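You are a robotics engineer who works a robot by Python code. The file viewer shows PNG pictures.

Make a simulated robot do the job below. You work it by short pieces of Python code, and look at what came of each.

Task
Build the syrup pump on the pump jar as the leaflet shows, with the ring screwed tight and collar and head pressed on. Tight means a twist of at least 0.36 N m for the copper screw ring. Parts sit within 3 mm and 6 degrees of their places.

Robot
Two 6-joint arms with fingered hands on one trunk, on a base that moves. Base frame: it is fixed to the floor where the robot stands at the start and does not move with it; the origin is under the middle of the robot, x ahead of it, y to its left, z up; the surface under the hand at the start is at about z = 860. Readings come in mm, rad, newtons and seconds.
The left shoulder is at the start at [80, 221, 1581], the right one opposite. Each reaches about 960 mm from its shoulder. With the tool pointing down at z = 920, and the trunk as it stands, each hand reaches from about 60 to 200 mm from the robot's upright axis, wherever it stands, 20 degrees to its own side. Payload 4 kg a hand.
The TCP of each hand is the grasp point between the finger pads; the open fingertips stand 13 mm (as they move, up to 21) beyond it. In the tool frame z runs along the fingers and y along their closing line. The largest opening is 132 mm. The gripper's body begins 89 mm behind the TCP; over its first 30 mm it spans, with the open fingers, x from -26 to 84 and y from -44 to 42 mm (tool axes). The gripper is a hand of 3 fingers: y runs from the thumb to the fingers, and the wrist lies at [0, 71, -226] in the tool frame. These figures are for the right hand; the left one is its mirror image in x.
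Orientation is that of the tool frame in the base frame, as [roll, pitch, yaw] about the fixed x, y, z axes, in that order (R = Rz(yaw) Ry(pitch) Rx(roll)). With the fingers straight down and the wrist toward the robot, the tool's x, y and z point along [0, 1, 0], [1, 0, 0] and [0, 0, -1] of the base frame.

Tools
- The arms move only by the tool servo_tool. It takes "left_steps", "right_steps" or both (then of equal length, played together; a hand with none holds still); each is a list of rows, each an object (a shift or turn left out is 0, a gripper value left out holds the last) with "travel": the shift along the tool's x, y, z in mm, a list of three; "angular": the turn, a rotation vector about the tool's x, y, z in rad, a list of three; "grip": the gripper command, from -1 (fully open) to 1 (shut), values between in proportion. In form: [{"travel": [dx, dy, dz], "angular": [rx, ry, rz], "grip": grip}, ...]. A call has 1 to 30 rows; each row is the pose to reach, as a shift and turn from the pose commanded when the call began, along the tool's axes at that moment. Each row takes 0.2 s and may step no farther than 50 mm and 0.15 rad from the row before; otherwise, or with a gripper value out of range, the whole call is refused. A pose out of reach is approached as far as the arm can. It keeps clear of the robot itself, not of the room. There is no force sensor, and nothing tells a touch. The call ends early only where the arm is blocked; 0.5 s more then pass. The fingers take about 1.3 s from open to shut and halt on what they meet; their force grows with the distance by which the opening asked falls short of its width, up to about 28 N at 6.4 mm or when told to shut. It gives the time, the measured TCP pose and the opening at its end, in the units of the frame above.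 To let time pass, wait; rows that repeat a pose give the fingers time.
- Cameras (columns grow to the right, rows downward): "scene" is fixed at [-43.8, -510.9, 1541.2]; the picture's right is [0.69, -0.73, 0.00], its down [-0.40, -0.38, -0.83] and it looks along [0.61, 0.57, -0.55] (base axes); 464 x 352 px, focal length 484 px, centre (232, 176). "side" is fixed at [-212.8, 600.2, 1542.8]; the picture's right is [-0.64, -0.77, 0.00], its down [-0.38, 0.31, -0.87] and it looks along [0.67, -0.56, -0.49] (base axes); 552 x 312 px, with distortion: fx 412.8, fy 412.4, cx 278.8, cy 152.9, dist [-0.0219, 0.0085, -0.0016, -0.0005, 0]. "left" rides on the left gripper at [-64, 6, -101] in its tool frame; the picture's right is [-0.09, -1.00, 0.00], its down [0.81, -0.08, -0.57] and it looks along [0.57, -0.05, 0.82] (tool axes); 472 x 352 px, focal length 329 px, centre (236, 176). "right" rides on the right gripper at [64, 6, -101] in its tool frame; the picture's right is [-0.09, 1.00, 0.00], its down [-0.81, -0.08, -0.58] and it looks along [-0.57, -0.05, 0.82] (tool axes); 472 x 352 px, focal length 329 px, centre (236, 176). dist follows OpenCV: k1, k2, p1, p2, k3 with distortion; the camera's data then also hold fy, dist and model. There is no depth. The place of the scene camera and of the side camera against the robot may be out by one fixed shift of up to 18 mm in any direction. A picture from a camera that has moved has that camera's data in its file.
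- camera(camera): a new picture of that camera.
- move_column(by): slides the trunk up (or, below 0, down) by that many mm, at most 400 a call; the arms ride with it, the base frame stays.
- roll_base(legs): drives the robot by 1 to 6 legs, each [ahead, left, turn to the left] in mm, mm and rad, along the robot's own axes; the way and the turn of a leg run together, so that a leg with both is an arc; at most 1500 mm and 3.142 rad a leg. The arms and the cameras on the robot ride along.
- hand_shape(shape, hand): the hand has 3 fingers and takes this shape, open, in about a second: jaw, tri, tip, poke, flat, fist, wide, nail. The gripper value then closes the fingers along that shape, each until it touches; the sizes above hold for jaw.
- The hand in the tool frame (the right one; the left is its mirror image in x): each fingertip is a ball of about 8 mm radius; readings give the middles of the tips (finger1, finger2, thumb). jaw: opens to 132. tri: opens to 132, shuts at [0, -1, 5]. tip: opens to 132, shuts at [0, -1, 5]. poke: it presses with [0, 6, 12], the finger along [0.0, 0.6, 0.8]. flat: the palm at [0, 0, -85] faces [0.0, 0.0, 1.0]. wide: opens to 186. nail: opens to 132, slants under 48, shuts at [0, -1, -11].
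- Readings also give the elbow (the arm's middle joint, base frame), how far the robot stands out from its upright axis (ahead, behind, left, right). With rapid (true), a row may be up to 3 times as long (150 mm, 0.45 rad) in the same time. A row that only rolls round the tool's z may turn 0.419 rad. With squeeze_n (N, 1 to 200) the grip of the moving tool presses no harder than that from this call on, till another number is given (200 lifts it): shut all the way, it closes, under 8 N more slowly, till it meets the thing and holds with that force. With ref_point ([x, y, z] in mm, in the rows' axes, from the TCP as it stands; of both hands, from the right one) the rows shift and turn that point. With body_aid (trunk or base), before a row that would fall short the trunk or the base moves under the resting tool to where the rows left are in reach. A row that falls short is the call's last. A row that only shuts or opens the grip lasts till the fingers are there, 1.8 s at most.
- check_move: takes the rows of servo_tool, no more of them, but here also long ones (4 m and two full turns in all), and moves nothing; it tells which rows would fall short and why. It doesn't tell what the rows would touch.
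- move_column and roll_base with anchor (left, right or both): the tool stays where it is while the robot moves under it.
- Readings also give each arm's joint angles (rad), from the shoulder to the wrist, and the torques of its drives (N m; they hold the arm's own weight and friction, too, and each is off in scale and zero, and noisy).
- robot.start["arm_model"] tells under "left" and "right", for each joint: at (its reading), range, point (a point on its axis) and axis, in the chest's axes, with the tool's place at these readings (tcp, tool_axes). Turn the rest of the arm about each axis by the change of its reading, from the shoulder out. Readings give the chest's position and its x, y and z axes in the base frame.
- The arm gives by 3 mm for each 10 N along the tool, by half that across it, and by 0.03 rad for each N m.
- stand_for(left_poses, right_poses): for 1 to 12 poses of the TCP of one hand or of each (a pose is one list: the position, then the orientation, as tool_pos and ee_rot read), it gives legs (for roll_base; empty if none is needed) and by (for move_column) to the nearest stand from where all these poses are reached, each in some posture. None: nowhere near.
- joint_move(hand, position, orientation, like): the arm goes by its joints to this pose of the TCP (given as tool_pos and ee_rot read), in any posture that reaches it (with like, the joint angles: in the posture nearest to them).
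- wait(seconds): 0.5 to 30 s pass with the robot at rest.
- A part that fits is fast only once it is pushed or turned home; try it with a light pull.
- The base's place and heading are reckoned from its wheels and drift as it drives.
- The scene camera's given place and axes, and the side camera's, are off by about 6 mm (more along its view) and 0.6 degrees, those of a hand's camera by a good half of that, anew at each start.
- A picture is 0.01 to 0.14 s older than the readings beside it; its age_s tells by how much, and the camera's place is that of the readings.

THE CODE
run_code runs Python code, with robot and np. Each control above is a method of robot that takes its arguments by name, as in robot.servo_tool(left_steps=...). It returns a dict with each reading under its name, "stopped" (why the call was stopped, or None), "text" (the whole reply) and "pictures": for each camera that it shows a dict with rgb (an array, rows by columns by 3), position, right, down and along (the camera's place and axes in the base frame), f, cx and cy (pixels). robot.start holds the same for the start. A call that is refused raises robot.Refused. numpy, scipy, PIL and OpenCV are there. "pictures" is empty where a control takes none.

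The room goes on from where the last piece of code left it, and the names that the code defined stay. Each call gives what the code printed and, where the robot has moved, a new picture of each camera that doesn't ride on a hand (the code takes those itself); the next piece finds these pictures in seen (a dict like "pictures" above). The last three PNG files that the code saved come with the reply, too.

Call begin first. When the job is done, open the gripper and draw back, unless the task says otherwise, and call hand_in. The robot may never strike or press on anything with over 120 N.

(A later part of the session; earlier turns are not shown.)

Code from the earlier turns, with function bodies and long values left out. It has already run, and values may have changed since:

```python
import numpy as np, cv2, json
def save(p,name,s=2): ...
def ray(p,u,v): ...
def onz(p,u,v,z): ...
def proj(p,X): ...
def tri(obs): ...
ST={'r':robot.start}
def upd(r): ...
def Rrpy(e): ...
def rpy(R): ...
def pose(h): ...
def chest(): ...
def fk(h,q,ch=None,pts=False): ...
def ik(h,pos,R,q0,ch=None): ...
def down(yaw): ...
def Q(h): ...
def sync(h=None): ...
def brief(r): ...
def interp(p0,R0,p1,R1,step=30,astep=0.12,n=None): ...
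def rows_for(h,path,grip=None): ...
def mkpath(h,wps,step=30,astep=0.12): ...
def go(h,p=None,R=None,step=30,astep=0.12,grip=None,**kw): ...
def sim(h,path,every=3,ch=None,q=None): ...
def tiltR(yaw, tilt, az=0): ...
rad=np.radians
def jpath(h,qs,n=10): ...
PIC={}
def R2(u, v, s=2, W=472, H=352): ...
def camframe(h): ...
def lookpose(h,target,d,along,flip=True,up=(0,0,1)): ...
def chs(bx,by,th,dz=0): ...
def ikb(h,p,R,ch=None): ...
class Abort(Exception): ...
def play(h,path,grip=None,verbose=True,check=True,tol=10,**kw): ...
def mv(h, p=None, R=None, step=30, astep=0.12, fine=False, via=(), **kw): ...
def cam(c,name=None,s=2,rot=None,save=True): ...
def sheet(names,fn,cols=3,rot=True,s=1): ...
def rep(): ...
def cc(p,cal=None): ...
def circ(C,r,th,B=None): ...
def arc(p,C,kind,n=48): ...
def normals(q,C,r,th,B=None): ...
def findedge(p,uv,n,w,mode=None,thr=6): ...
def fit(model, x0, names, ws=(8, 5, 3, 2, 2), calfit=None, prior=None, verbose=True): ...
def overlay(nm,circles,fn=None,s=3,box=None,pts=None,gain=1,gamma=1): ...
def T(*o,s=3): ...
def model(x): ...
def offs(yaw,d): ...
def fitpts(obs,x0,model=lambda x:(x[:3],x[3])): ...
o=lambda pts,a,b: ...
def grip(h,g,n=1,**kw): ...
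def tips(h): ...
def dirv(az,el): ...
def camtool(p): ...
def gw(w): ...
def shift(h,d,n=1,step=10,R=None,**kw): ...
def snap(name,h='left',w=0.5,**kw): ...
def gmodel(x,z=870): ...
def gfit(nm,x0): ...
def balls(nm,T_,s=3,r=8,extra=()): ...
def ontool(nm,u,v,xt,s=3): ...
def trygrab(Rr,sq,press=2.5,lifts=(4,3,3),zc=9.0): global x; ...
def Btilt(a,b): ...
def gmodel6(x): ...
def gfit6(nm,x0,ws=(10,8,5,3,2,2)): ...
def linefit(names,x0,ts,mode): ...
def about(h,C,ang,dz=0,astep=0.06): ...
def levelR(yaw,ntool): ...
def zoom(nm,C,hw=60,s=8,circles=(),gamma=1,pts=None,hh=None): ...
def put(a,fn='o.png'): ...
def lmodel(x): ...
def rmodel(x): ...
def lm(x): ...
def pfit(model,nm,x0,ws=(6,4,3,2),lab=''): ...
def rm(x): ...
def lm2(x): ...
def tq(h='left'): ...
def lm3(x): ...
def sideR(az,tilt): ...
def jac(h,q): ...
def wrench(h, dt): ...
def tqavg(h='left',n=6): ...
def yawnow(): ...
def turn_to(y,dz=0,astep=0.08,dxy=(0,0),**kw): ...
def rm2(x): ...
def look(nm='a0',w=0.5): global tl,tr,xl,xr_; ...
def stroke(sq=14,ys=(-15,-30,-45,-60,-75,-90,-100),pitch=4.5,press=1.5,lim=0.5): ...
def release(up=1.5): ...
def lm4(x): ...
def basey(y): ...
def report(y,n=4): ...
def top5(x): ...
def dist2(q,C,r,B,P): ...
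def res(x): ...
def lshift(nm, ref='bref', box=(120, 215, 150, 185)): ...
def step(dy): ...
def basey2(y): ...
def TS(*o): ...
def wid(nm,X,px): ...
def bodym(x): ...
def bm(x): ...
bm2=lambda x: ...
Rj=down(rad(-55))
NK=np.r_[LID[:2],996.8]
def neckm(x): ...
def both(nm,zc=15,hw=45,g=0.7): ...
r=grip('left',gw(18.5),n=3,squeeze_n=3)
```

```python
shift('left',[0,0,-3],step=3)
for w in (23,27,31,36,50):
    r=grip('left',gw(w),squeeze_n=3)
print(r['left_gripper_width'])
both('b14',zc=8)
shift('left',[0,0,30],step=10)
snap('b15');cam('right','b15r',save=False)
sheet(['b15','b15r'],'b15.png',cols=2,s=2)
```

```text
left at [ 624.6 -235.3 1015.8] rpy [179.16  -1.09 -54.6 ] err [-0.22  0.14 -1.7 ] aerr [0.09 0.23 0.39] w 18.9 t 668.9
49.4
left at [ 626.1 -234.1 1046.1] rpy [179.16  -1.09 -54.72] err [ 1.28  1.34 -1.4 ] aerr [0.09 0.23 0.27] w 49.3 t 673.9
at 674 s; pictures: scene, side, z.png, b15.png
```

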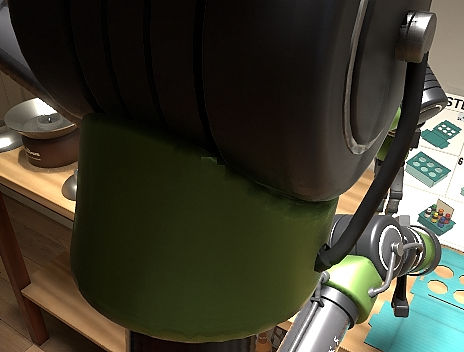

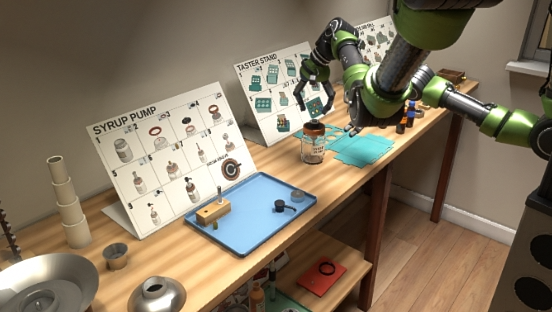

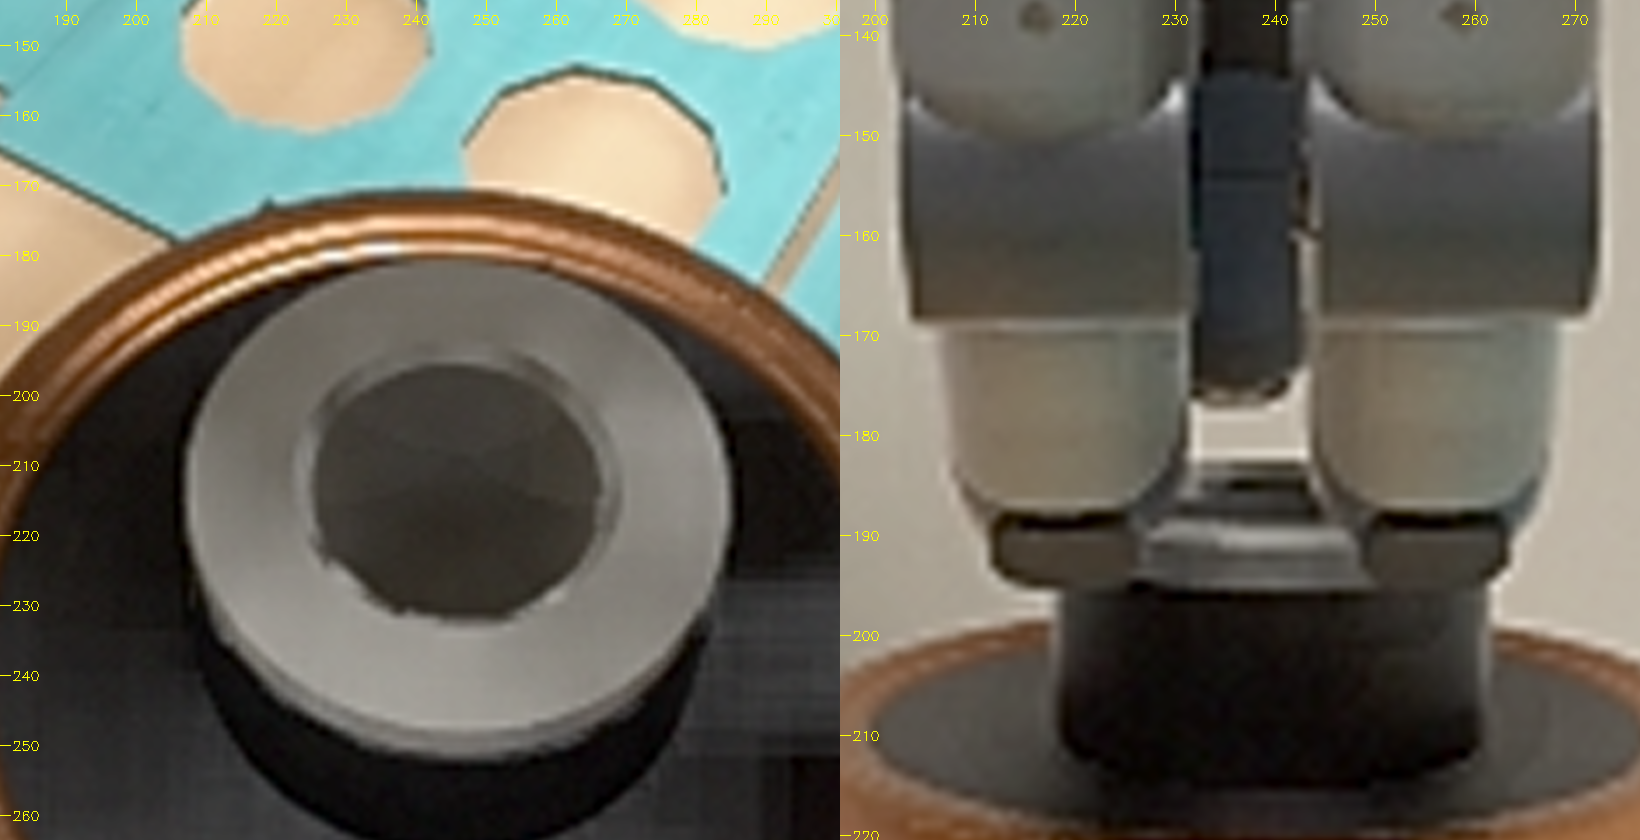

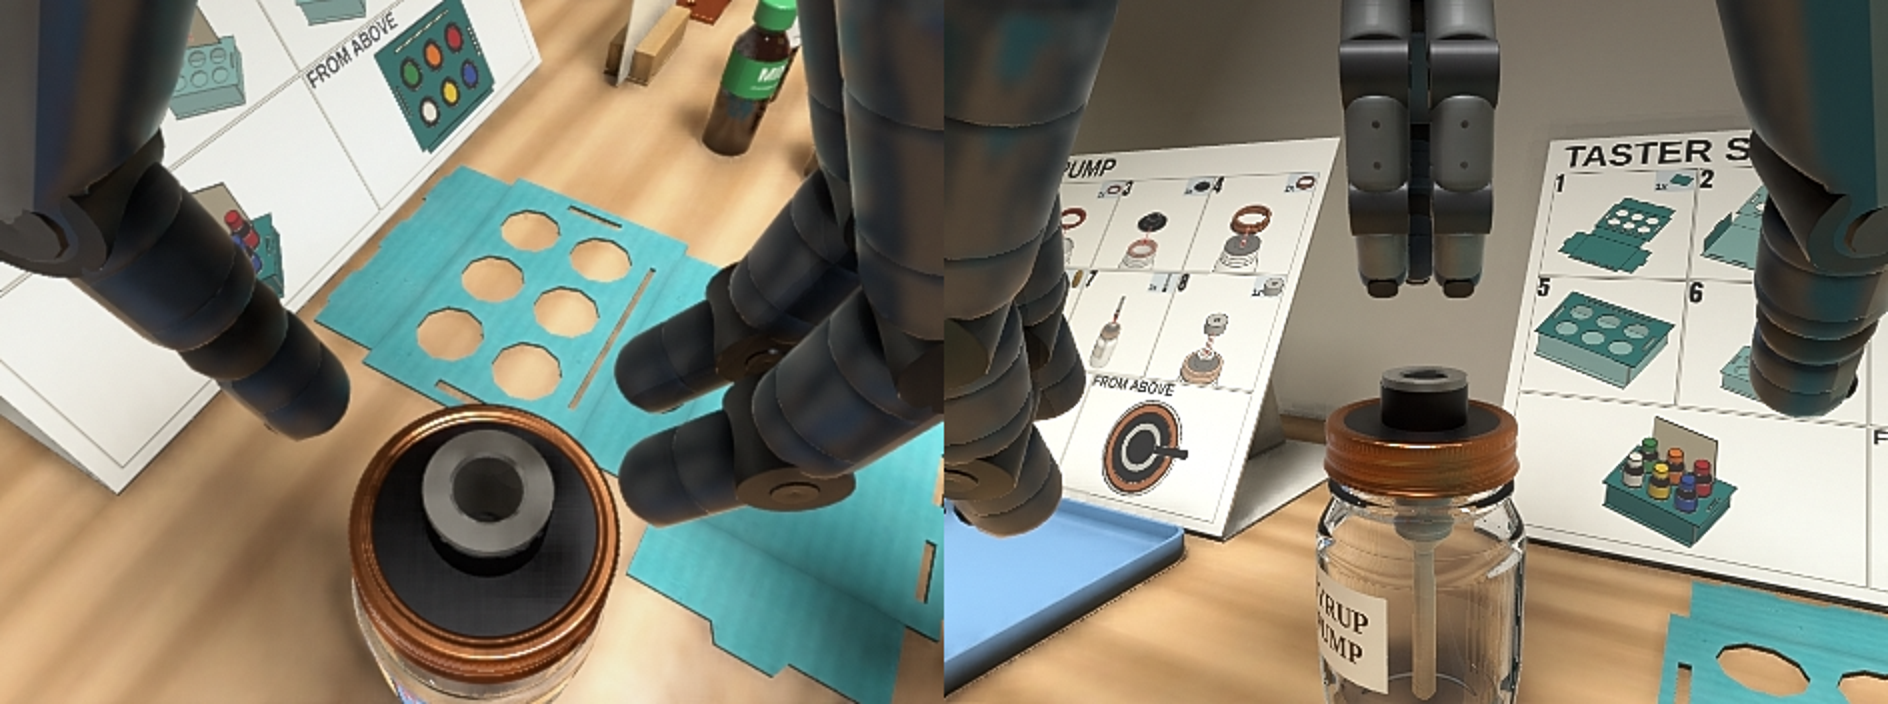

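```python
a=zoom('b15r',NK,hw=40,s=10,hh=30,gamma=0.6);b=zoom('b6r',NK,hw=40,s=10,hh=30,gamma=0.6)
put(np.hstack([a,b]),'z.png')
print(list(PIC.keys()))
```

```text
['l1', 'r1', 'l2', 'l3', 'l4', 't1', 't2', 't3', 't4', 't5', 't6', 'c0', 'c1', 'c2', 'c3', 'c4', 'c5', 'c7', 'j0', 'j1', 'j2', 'j3', 'j4', 'h_tri0.7', 'h_tri1', 'h_tip0.7', 'h_tip1', 'h_nail0.7', 'h_nail1', 'h_jaw0.7', 'h_jaw1', 'ro', 'g0', 'g1', 'g2', 'g3', 'g4', 'g5', 'g6', 'g7', 'g8', 'a0', 'b0', 'b_t', 'a_t', 'b1', 'a1', 'k0', 'k1', 'k2', 'k3', 'd0', 'd1', 'd2', 'a2', 'a3', 'm-60', 'm-15', 'prev', 'bref', 'e0', 'e1', 'e2', 'e3', 'a_l', 'a_r', 'a_s', 'b2', 'b3', 'b4', 'b5', 'b6', 'b6r', 'b7', 'b7r', 'b8', 'b8r', 'b9', 'b9r', 'b10', 'b10r', 'b11', 'b11r', 'b12', 'b12r', 'b13', 'b13r', 'b14', 'b14r', 'b15', 'b15r']
at 674 s; pictures: z.png
```

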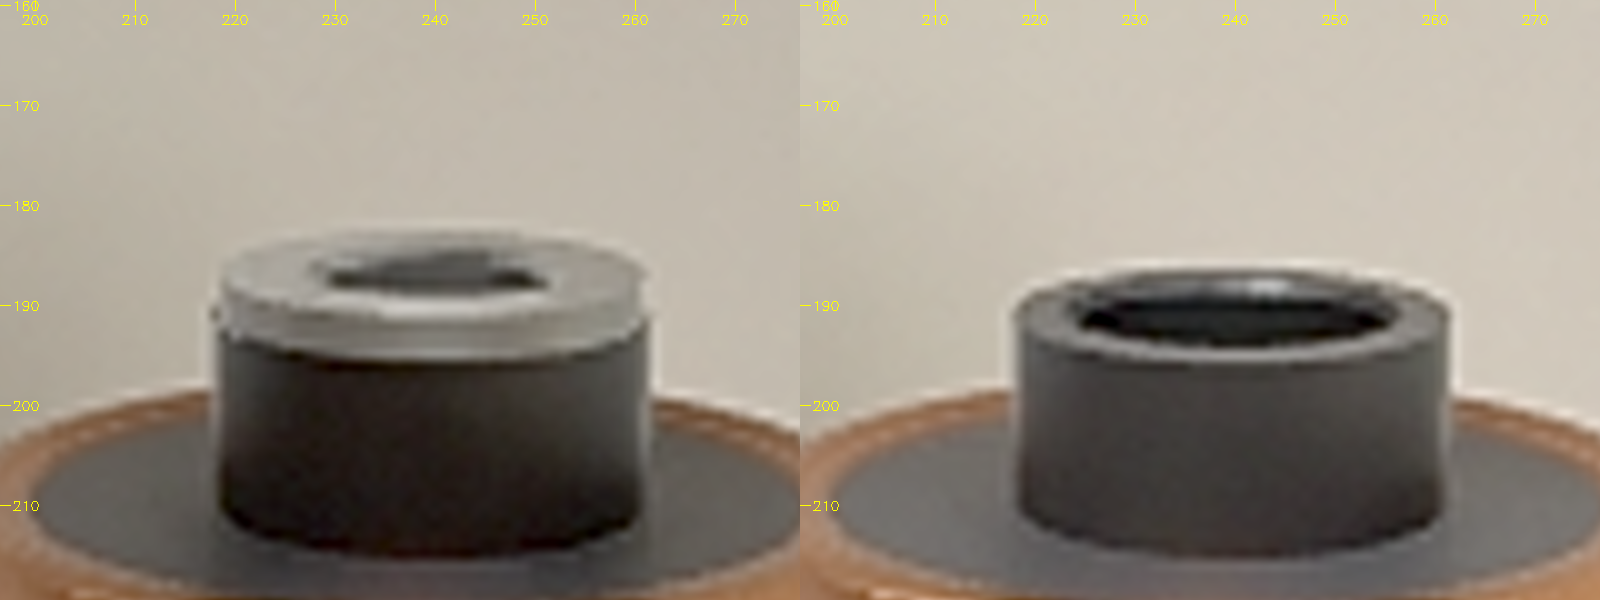

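```python
sheet(['l1','l2','l3','l4'],'z.png',cols=2,s=2)
```

```text
at 674 s; pictures: z.png
```

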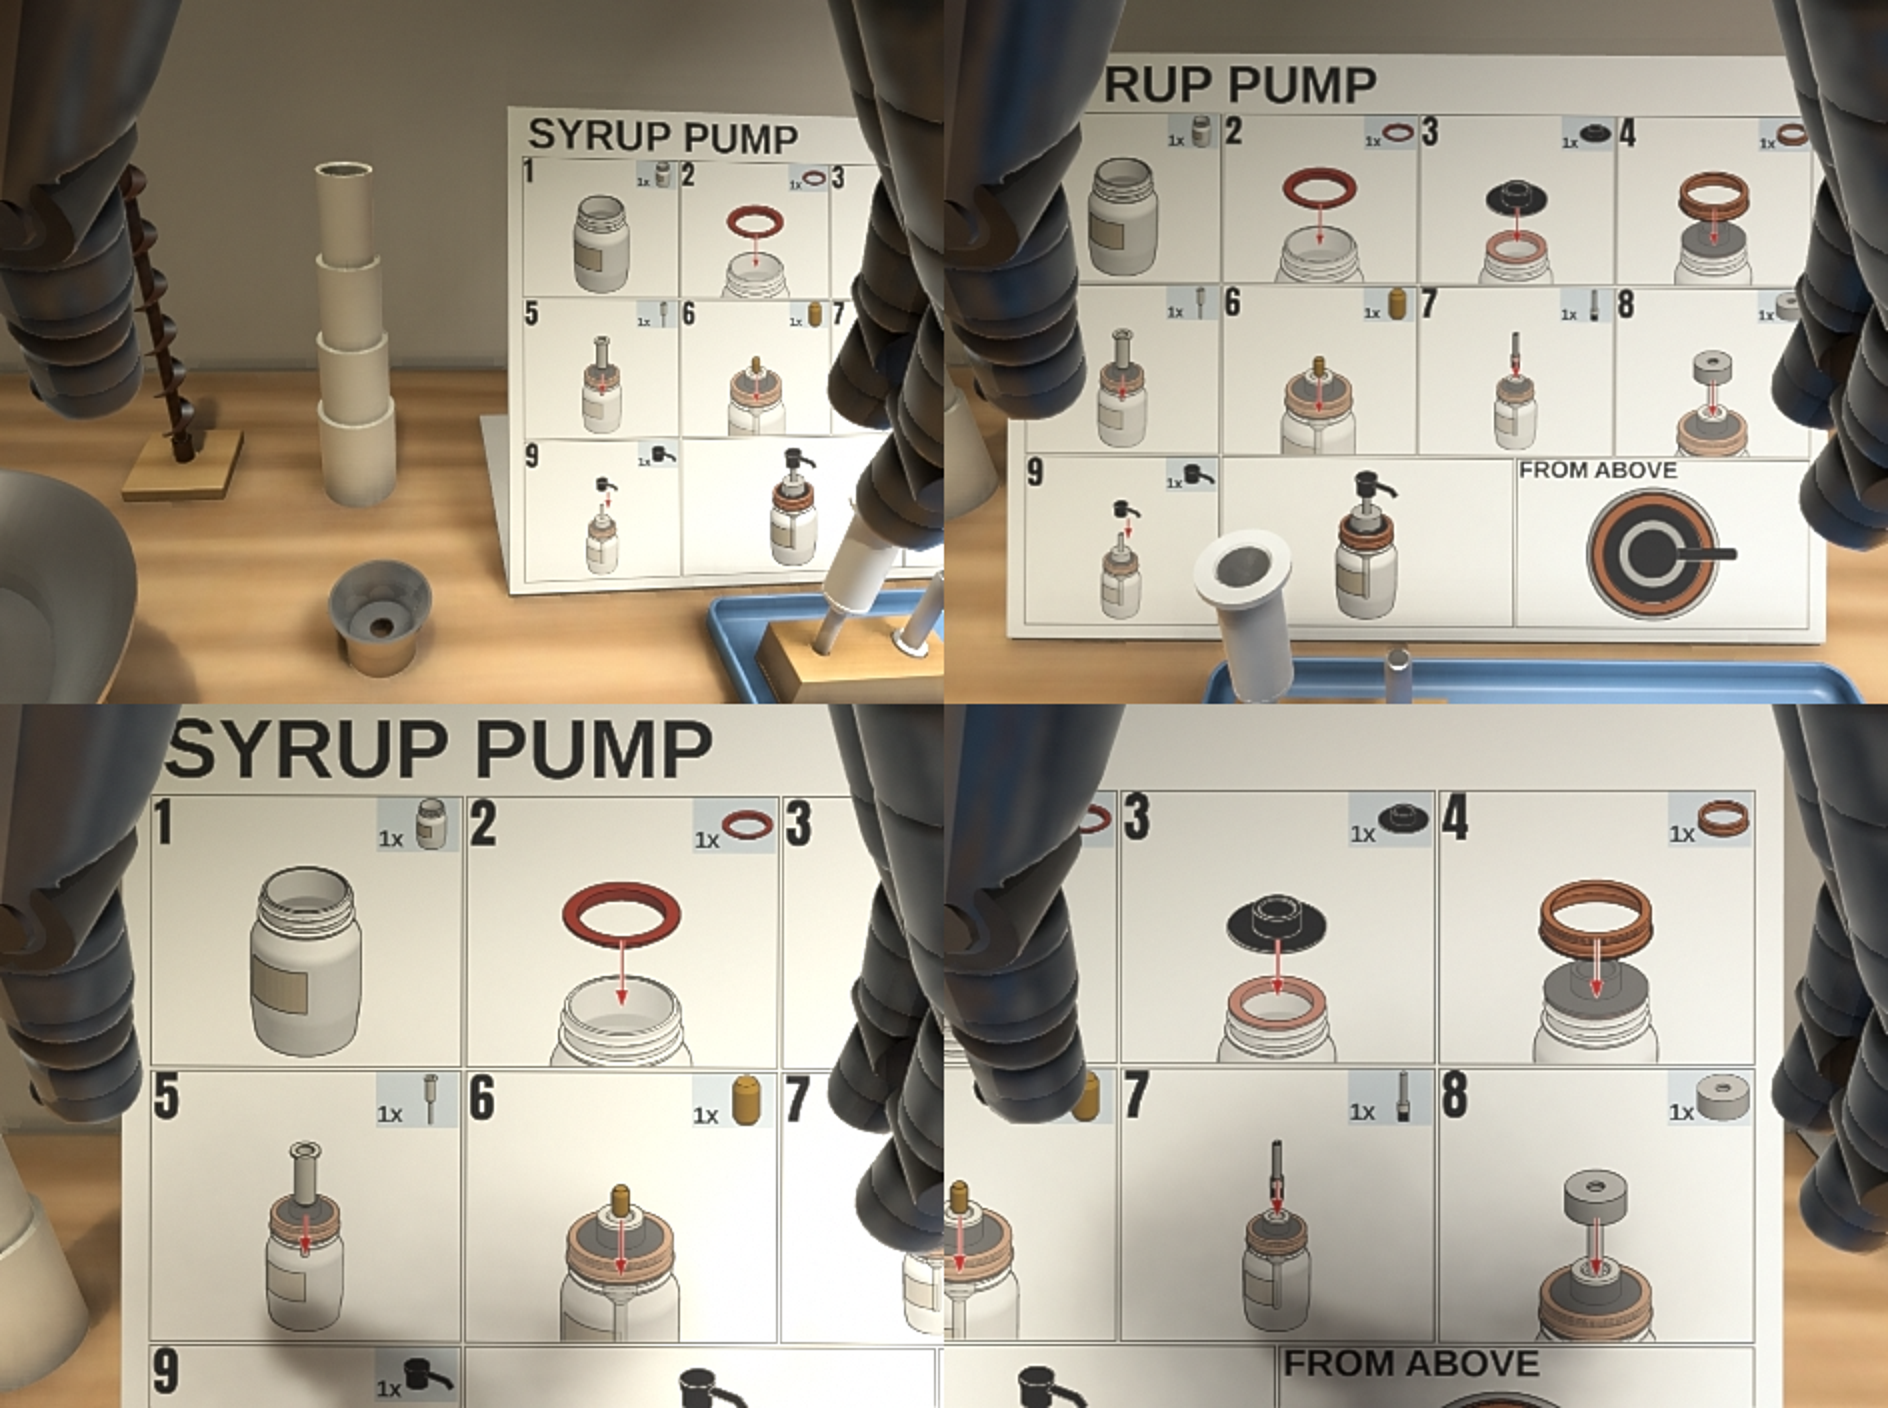

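```python
Rp=down(rad(9.5))
sync('left')
mv('left',[625,-236,1090],Rj,step=20)
grip('left',gw(26),squeeze_n=5)
mv('left',[520,197,960],Rp,via=[([540,-20,1080],down(rad(-25))),([520,190,1020],Rp)],step=30)
snap('p1')
mv('left',[490,192,915],Rp,via=[([490,192,960],Rp)],step=20)
snap('p2')
sheet(['p1','p2'],'z.png',cols=2,s=2)
```

```text
left at [ 624.4 -238.5 1090.2] rpy [179.91  -0.11 -55.06] err [-0.6 -2.5  0.2] aerr [-0.15  0.01 -0.06] w 49.3 t 675.5
left at [519.2 199.6 961.1] rpy [-179.97   -0.11    9.4 ] err [-0.8  2.6  1.1] aerr [ 0.05 -0.11 -0.1 ] w 26.1 t 681.7
left at [489.1 190.7 915.6] rpy [-179.97   -0.11    9.51] err [-0.9 -1.3  0.6] aerr [ 0.05 -0.11  0.01] w 26.1 t 683.7
at 684 s; pictures: scene, side, z.png
```

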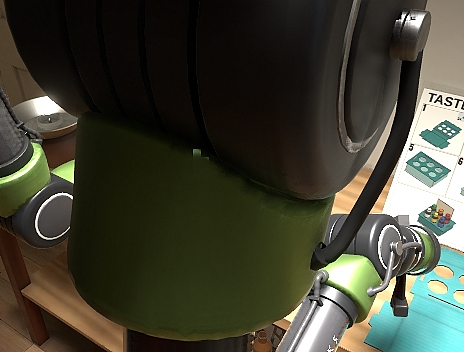

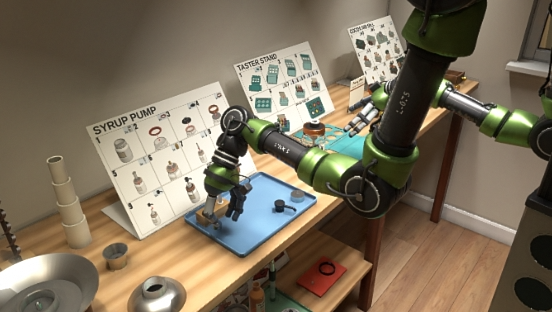

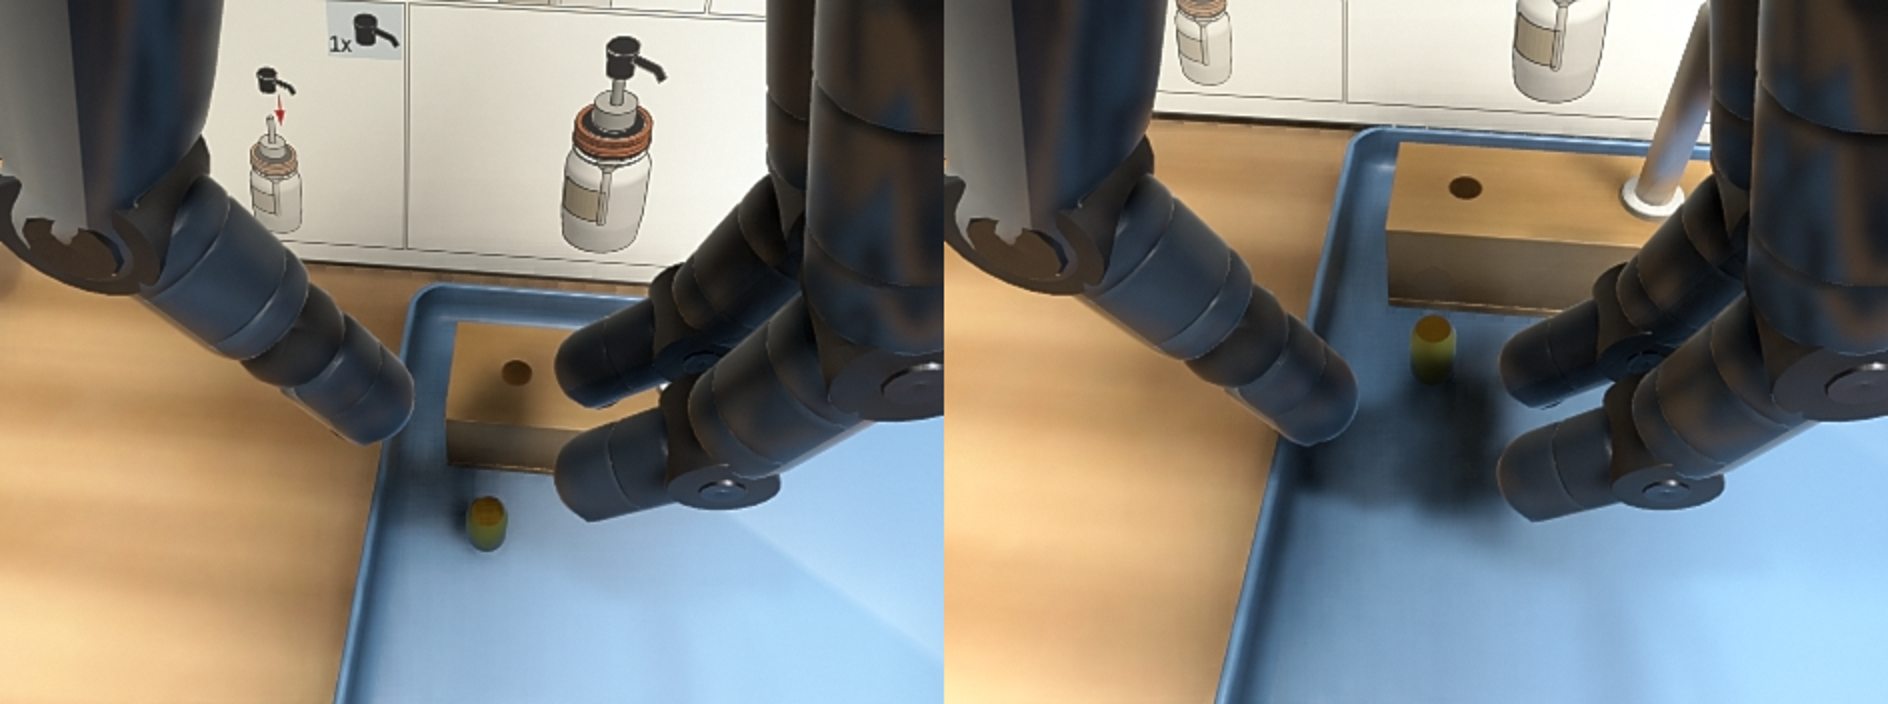

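```python
print('plug top',T(('p1',488,512),('p2',1434-944,329),s=2))
print('block corner',T(('p1',447,420),('p2',1386-944,229),s=2))
print('hole',T(('p1',516,372),('p2',1465-944,188),s=2))
q=cc(PIC['p2'])
P0=onz(q,*R2(1434-944,329),882.9);print(P0)
for nm,u,v,z in [('blk l',1386,229,895.4),('blk r',1650,243,895.4),('rim in',1300,400,874.3),('rim in2',1262,550,874.3),('rim in3',1340,220,874.3)]:
    X=onz(q,*R2(u-944,v),z);print(nm,X,Rp.T@(X-P0))
a=zoom('p2',P0,hw=40,s=10,gamma=0.6);b=zoom('a_l',P0,hw=40,s=10,gamma=0.6)
put(np.hstack([a,b]),'z.png')
sheet(['h_tri1','h_tip1','h_nail1','h_jaw1'],'z2.png',cols=2,s=1.5)
```

```text
plug top (array([525.71, 197.4 , 885.42]), [array([-1., -0.]), array([1.1, 0. ])])
block corner (array([543.9 , 214.44, 897.97]), [array([-0.5,  0. ]), array([ 0.6, -0. ])])
hole (array([565.68, 199.09, 896.61]), [array([-1., -0.]), array([1.1, 0. ])])
[527.73 197.25 882.9 ]
blk l [546.5  214.99 895.4 ] [ 21.44 -14.4  -12.5 ]
blk r [559.36 148.98 895.4 ] [ 23.23  52.82 -12.5 ]
rim in [503.87 225.44 874.3 ] [-18.88 -31.75   8.6 ]
rim in2 [466.27 220.04 874.3 ] [-56.86 -32.62   8.6 ]
rim in3 [567.27 236.27 874.3 ] [ 45.44 -31.96   8.6 ]
at 684 s; pictures: z.png, z2.png
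```

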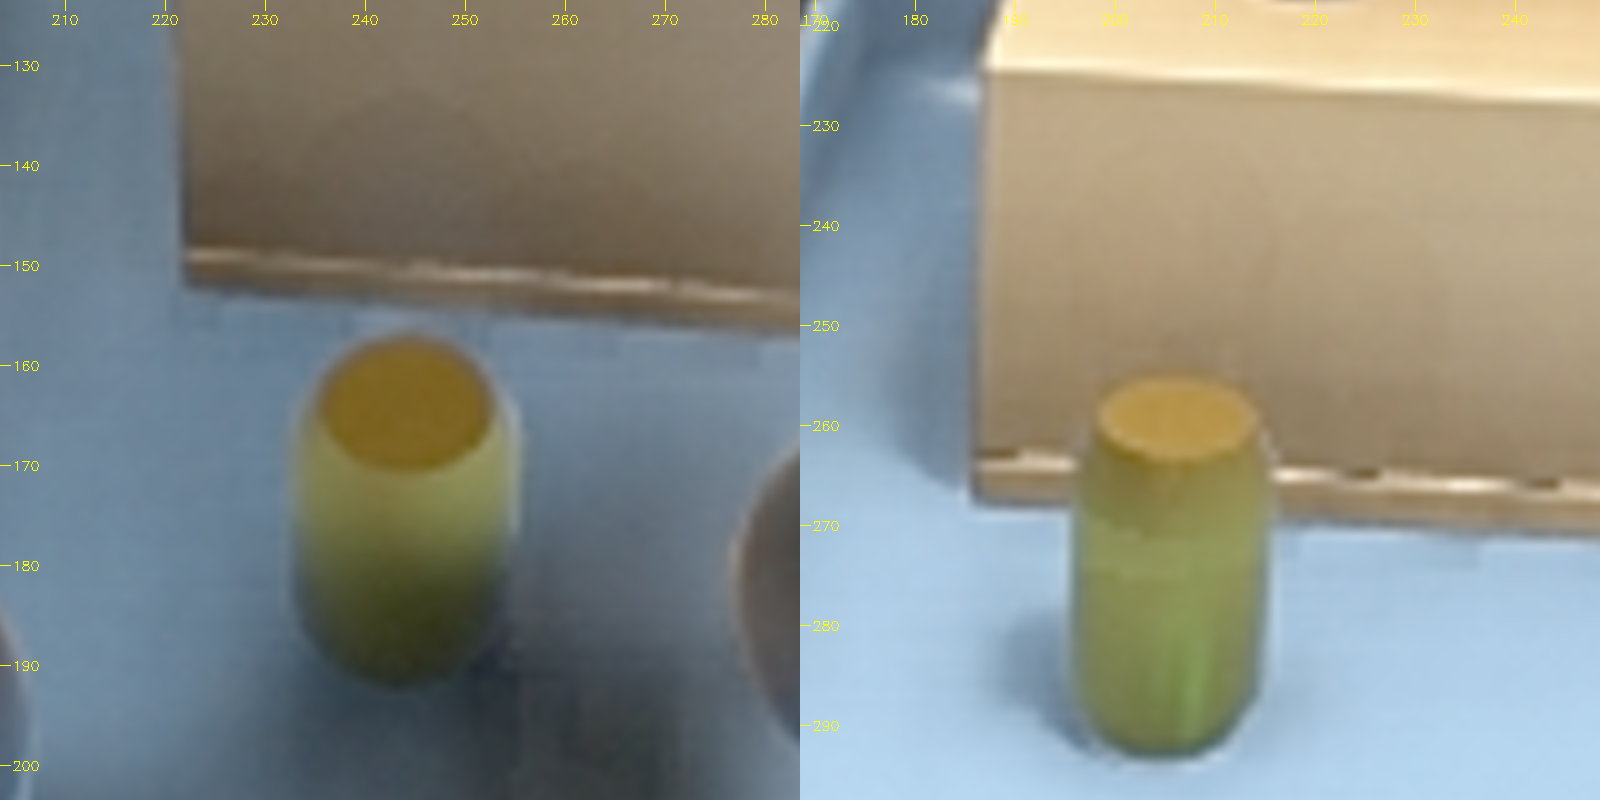

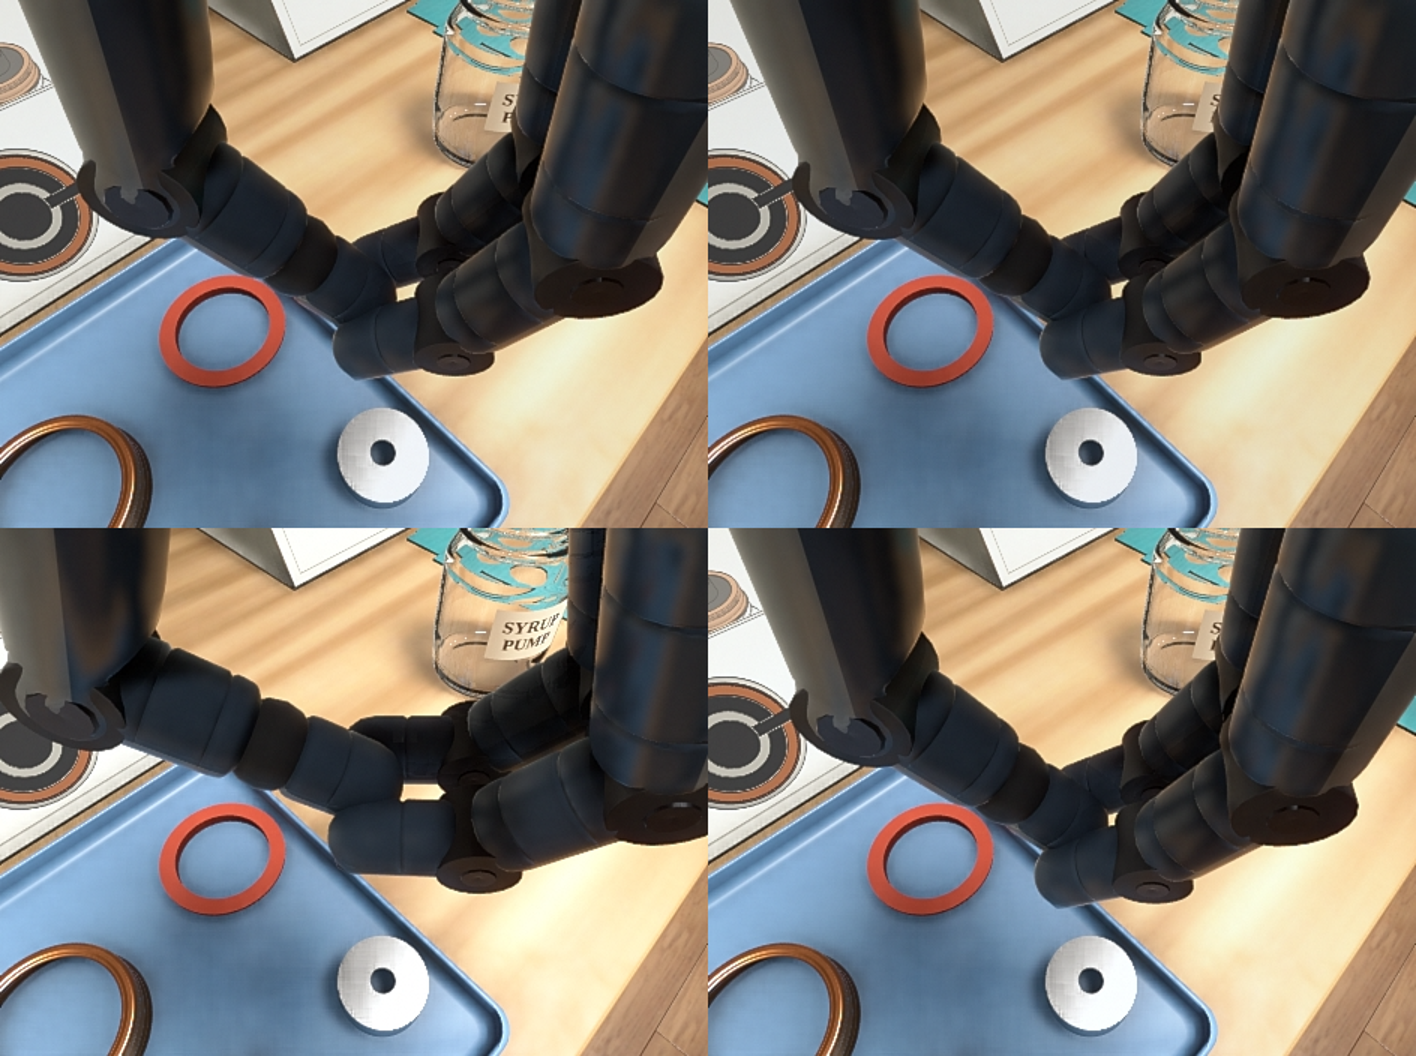

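```python
Rp=down(rad(-20))
SPc=np.array([527.8,197.6,883.0])
Pg=SPc-Rp@np.array([0,3.0,0]);Pg[2]=881.5
grip('left',gw(20),squeeze_n=5)
mv('left',Pg+[0,0,26],Rp,via=[([490,192,925],Rp),(Pg+[0,0,43],Rp)],step=12)
snap('p3')
pm=lambda x:[(np.array([x[0],x[1],883.0]),4.5,'all',None)]
x=fit(pm,SPc[:2],['p3'],ws=(5,3,2));P,R=camtool(PIC['p3']);print(x,R.T@(np.r_[x,883]-P))
overlay('p3',pm(x),'z.png',s=3,gamma=0.7)
print(tips('left'))
```

```text
left at [529.3 201.7 907. ] rpy [179.97   0.34 -19.82] err [ 0.47  1.28 -0.5 ] aerr [0.09 0.33 0.18] w 18.7 t 688.0
med res {'p3': 0.17}
[527.37 198.96] [-0.37  3.66 24.  ]
[[-12.4  18.1   6.4]
 [ 12.   18.3   5.3]
 [ -0.9 -19.7   3.4]]
at 689 s; pictures: scene, side, z.png
```

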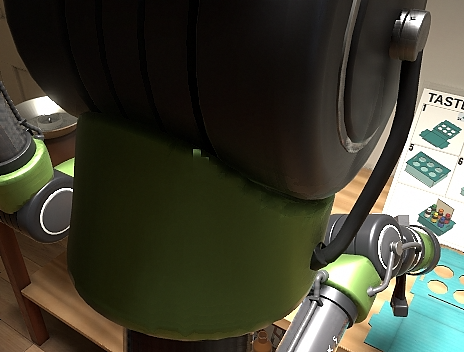

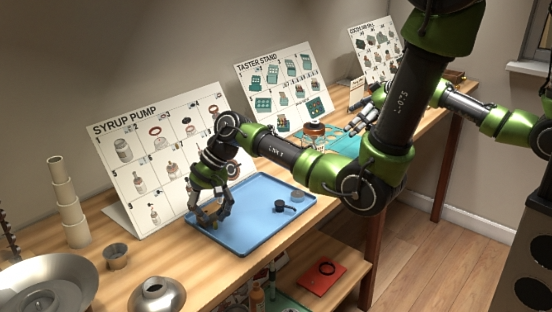

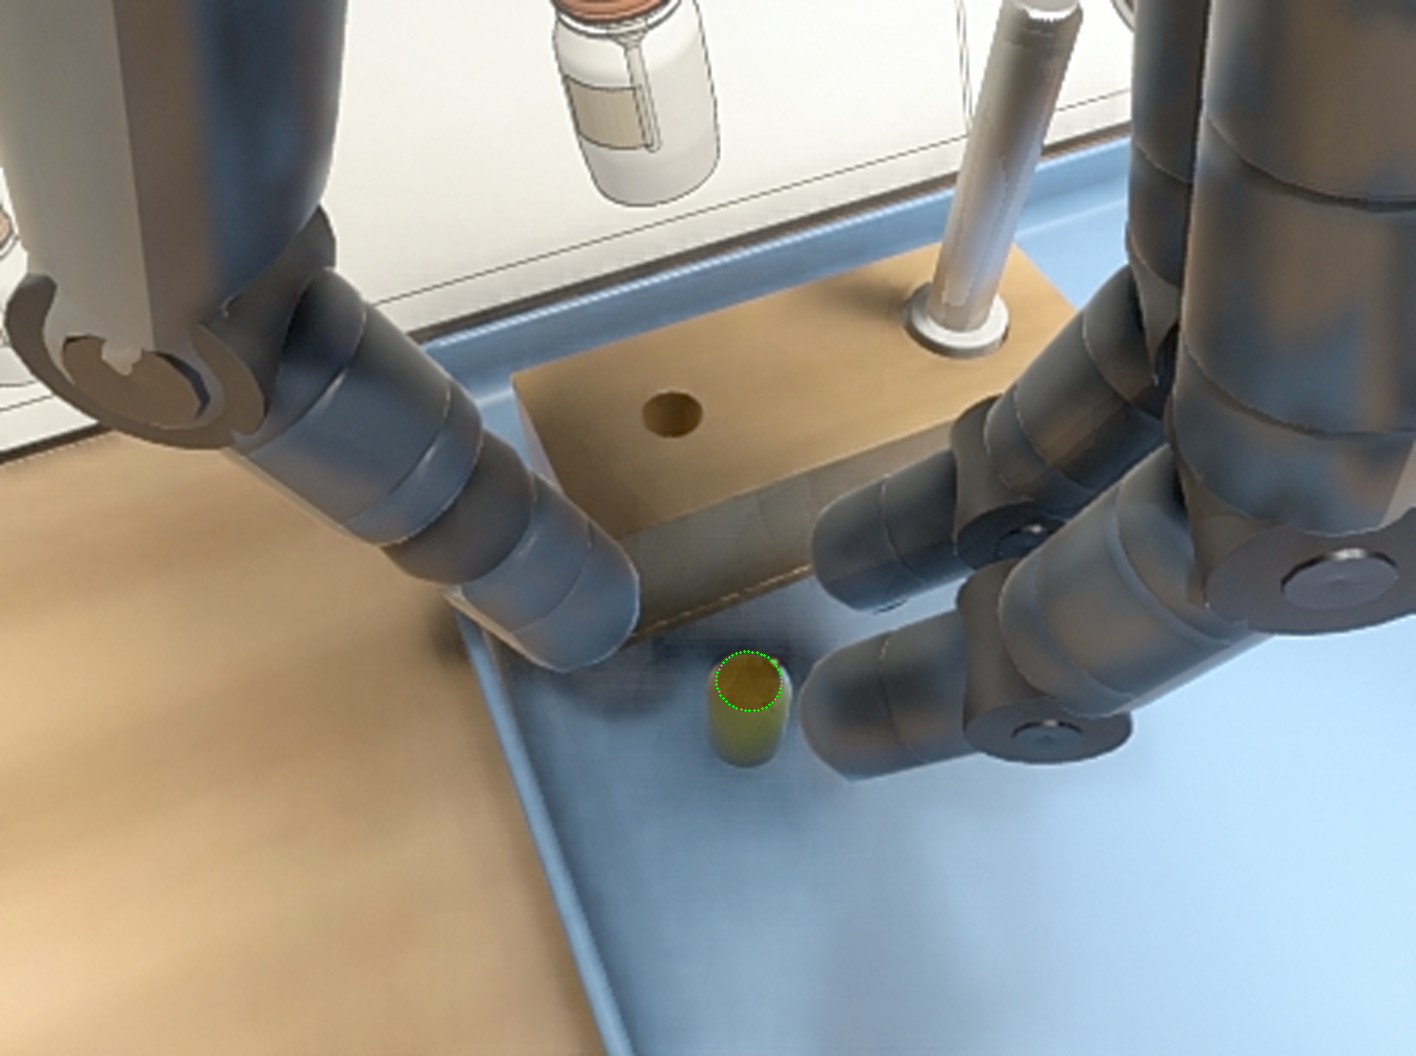

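```python
shift('left',Rp@np.array([0,0.5,0])+[0,0,-24.5],step=5)
snap('p4')
x=fit(pm,x,['p4'],ws=(5,3,2));P,R=camtool(PIC['p4']);print(x,R.T@(np.r_[x,883]-P))
overlay('p4',pm(x),'z.png',s=3,gamma=0.7)
```

```text
left at [528.4 199.9 883.2] rpy [-179.97    0.34  -19.82] err [-0.26 -0.05  0.2 ] aerr [0.15 0.31 0.18] w 18.7 t 690.0
med res {'p4': 0.18}
[526.34 199.14] [-0.7   1.81 -0.69]
at 690 s; pictures: scene, side, z.png
```

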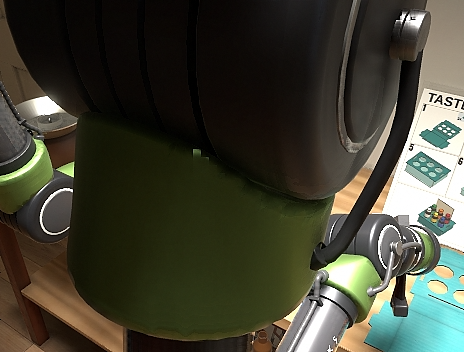

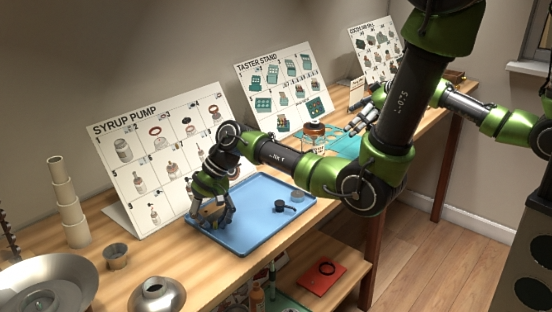

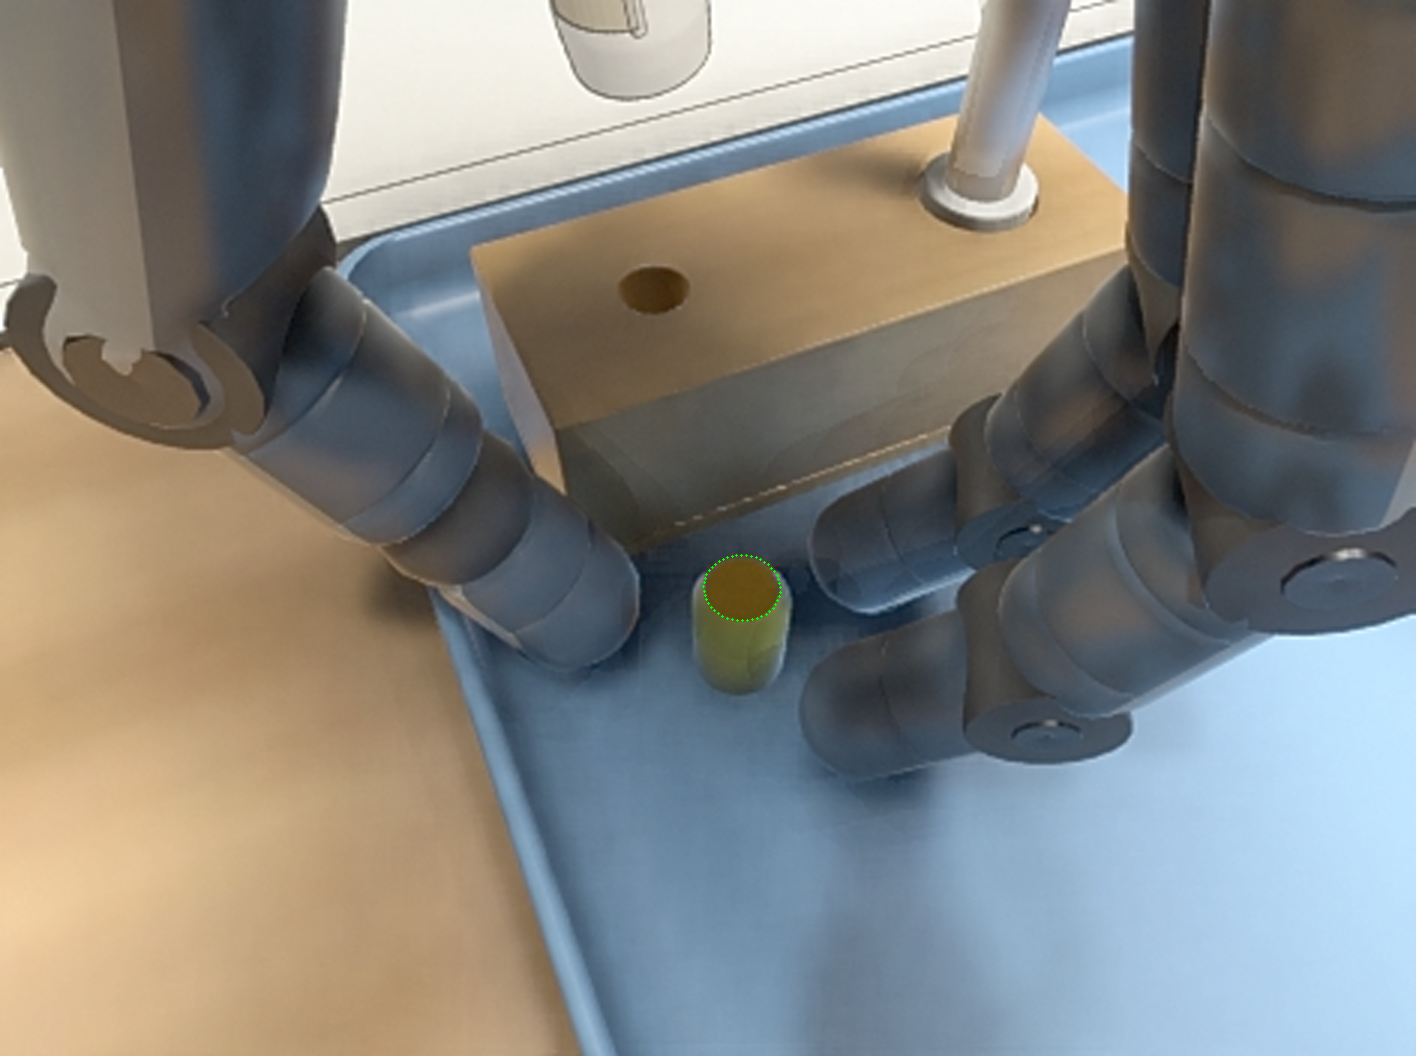

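```python
shift('left',Rp@np.array([-0.5,-1.0,0])+[0,0,-1.0],step=5)
r=grip('left',1,squeeze_n=3);print(r['left_gripper_width'],tips('left'))
snap('p5');print(ST['r']['left_gripper_width'],tips('left'))
overlay('p5',[],'z.png',s=3,gamma=0.7)
```

```text
left at [529.3 202.8 880.9] rpy [179.97   0.34 -19.82] err [ 0.77  1.74 -1.1 ] aerr [0.09 0.33 0.18] w 18.7 t 691.2
0.0 [[-12.3   8.2   4.9]
 [ 12.    8.2   5.6]
 [  0.1  -9.6   4.3]]
0.0 [[-12.1   7.8   5.2]
 [ 12.6   6.9   6.5]
 [  0.1  -9.6   4.3]]
at 693 s; pictures: scene, side, z.png
```

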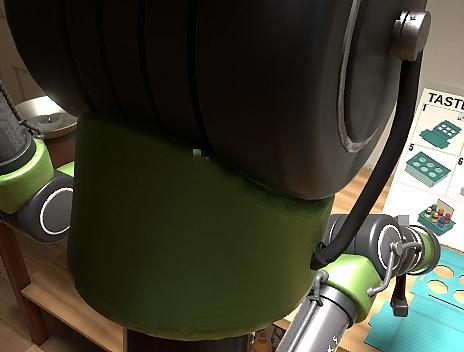

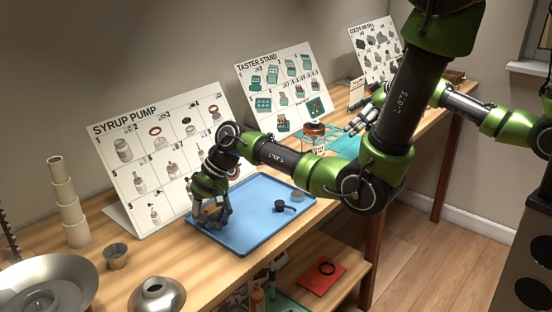

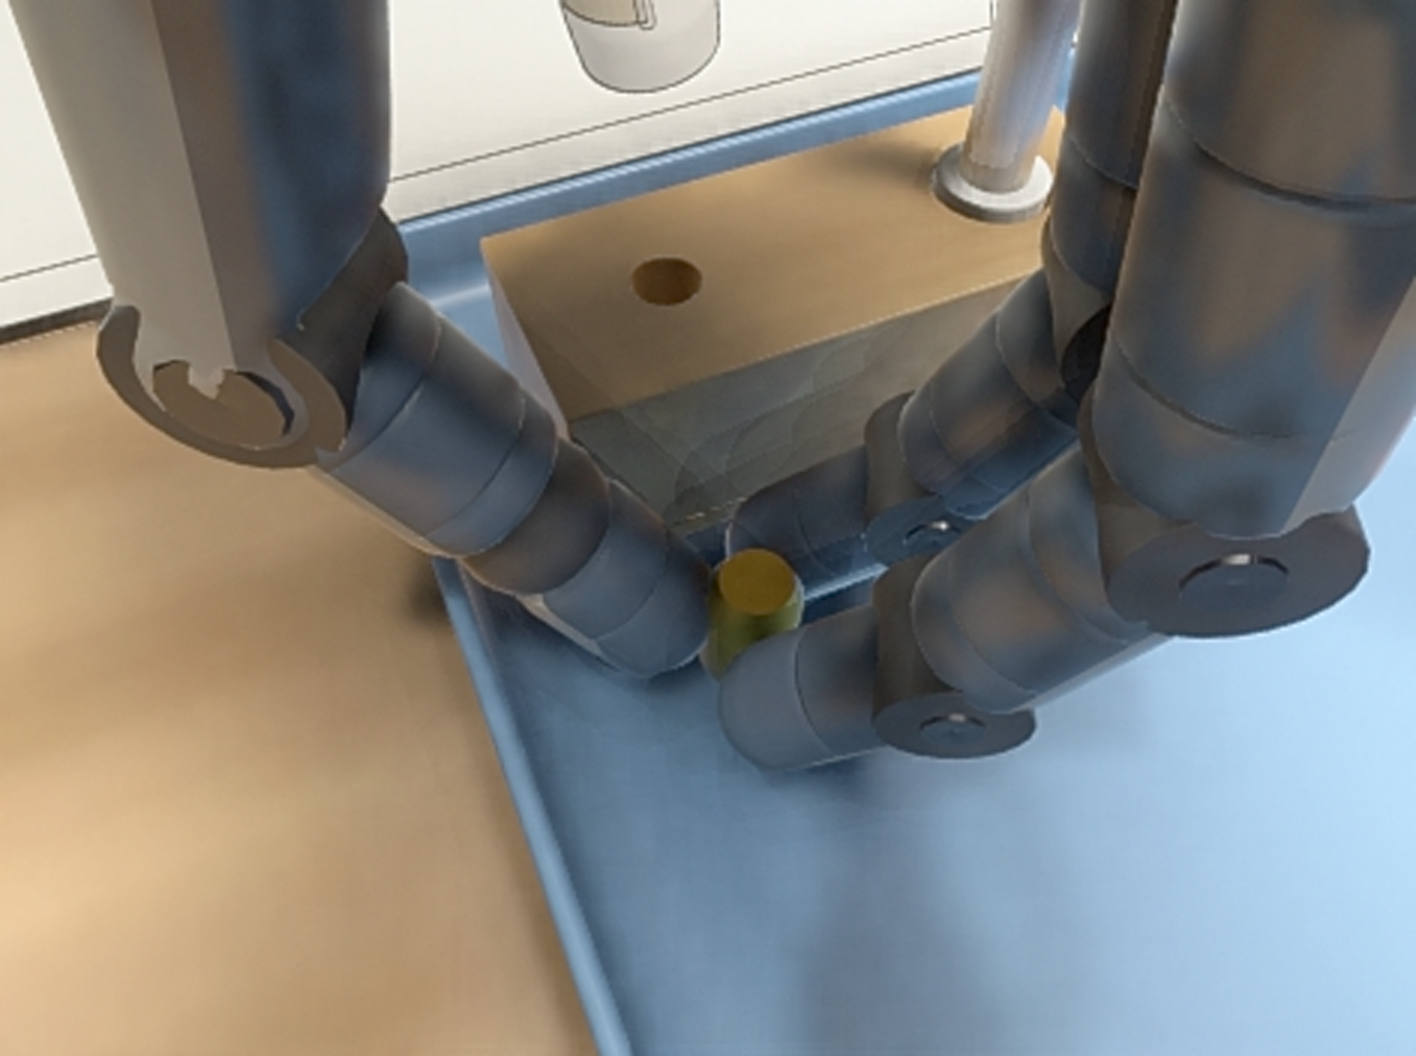

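```python
shift('left',[0,0,6],step=3)
snap('p6');print(ST['r']['left_gripper_width'],tips('left'))
upd(robot.wait(seconds=3));snap('p7');print(ST['r']['left_gripper_width'],tips('left'))
def zt(nm,t=(0,3,5),hw=40,s=6,**k):
    P,R=camtool(PIC[nm]);return zoom(nm,P+R@np.array(t,float),hw=hw,s=s,gamma=0.6,**k)
put(np.hstack([zt(n) for n in('p5','p6','p7')]),'z.png')
```

```text
left at [529.7 202.6 887.5] rpy [179.97   0.34 -19.82] err [ 1.17  1.54 -0.5 ] aerr [0.09 0.33 0.18] w 0.0 t 693.9
0.0 [[-12.1   7.8   5.2]
 [ 12.6   6.9   6.5]
 [  0.1  -9.6   4.3]]
0.0 [[-12.1   7.8   5.2]
 [ 12.6   6.9   6.5]
 [  0.1  -9.6   4.3]]
at 698 s; pictures: scene, side, z.png
```

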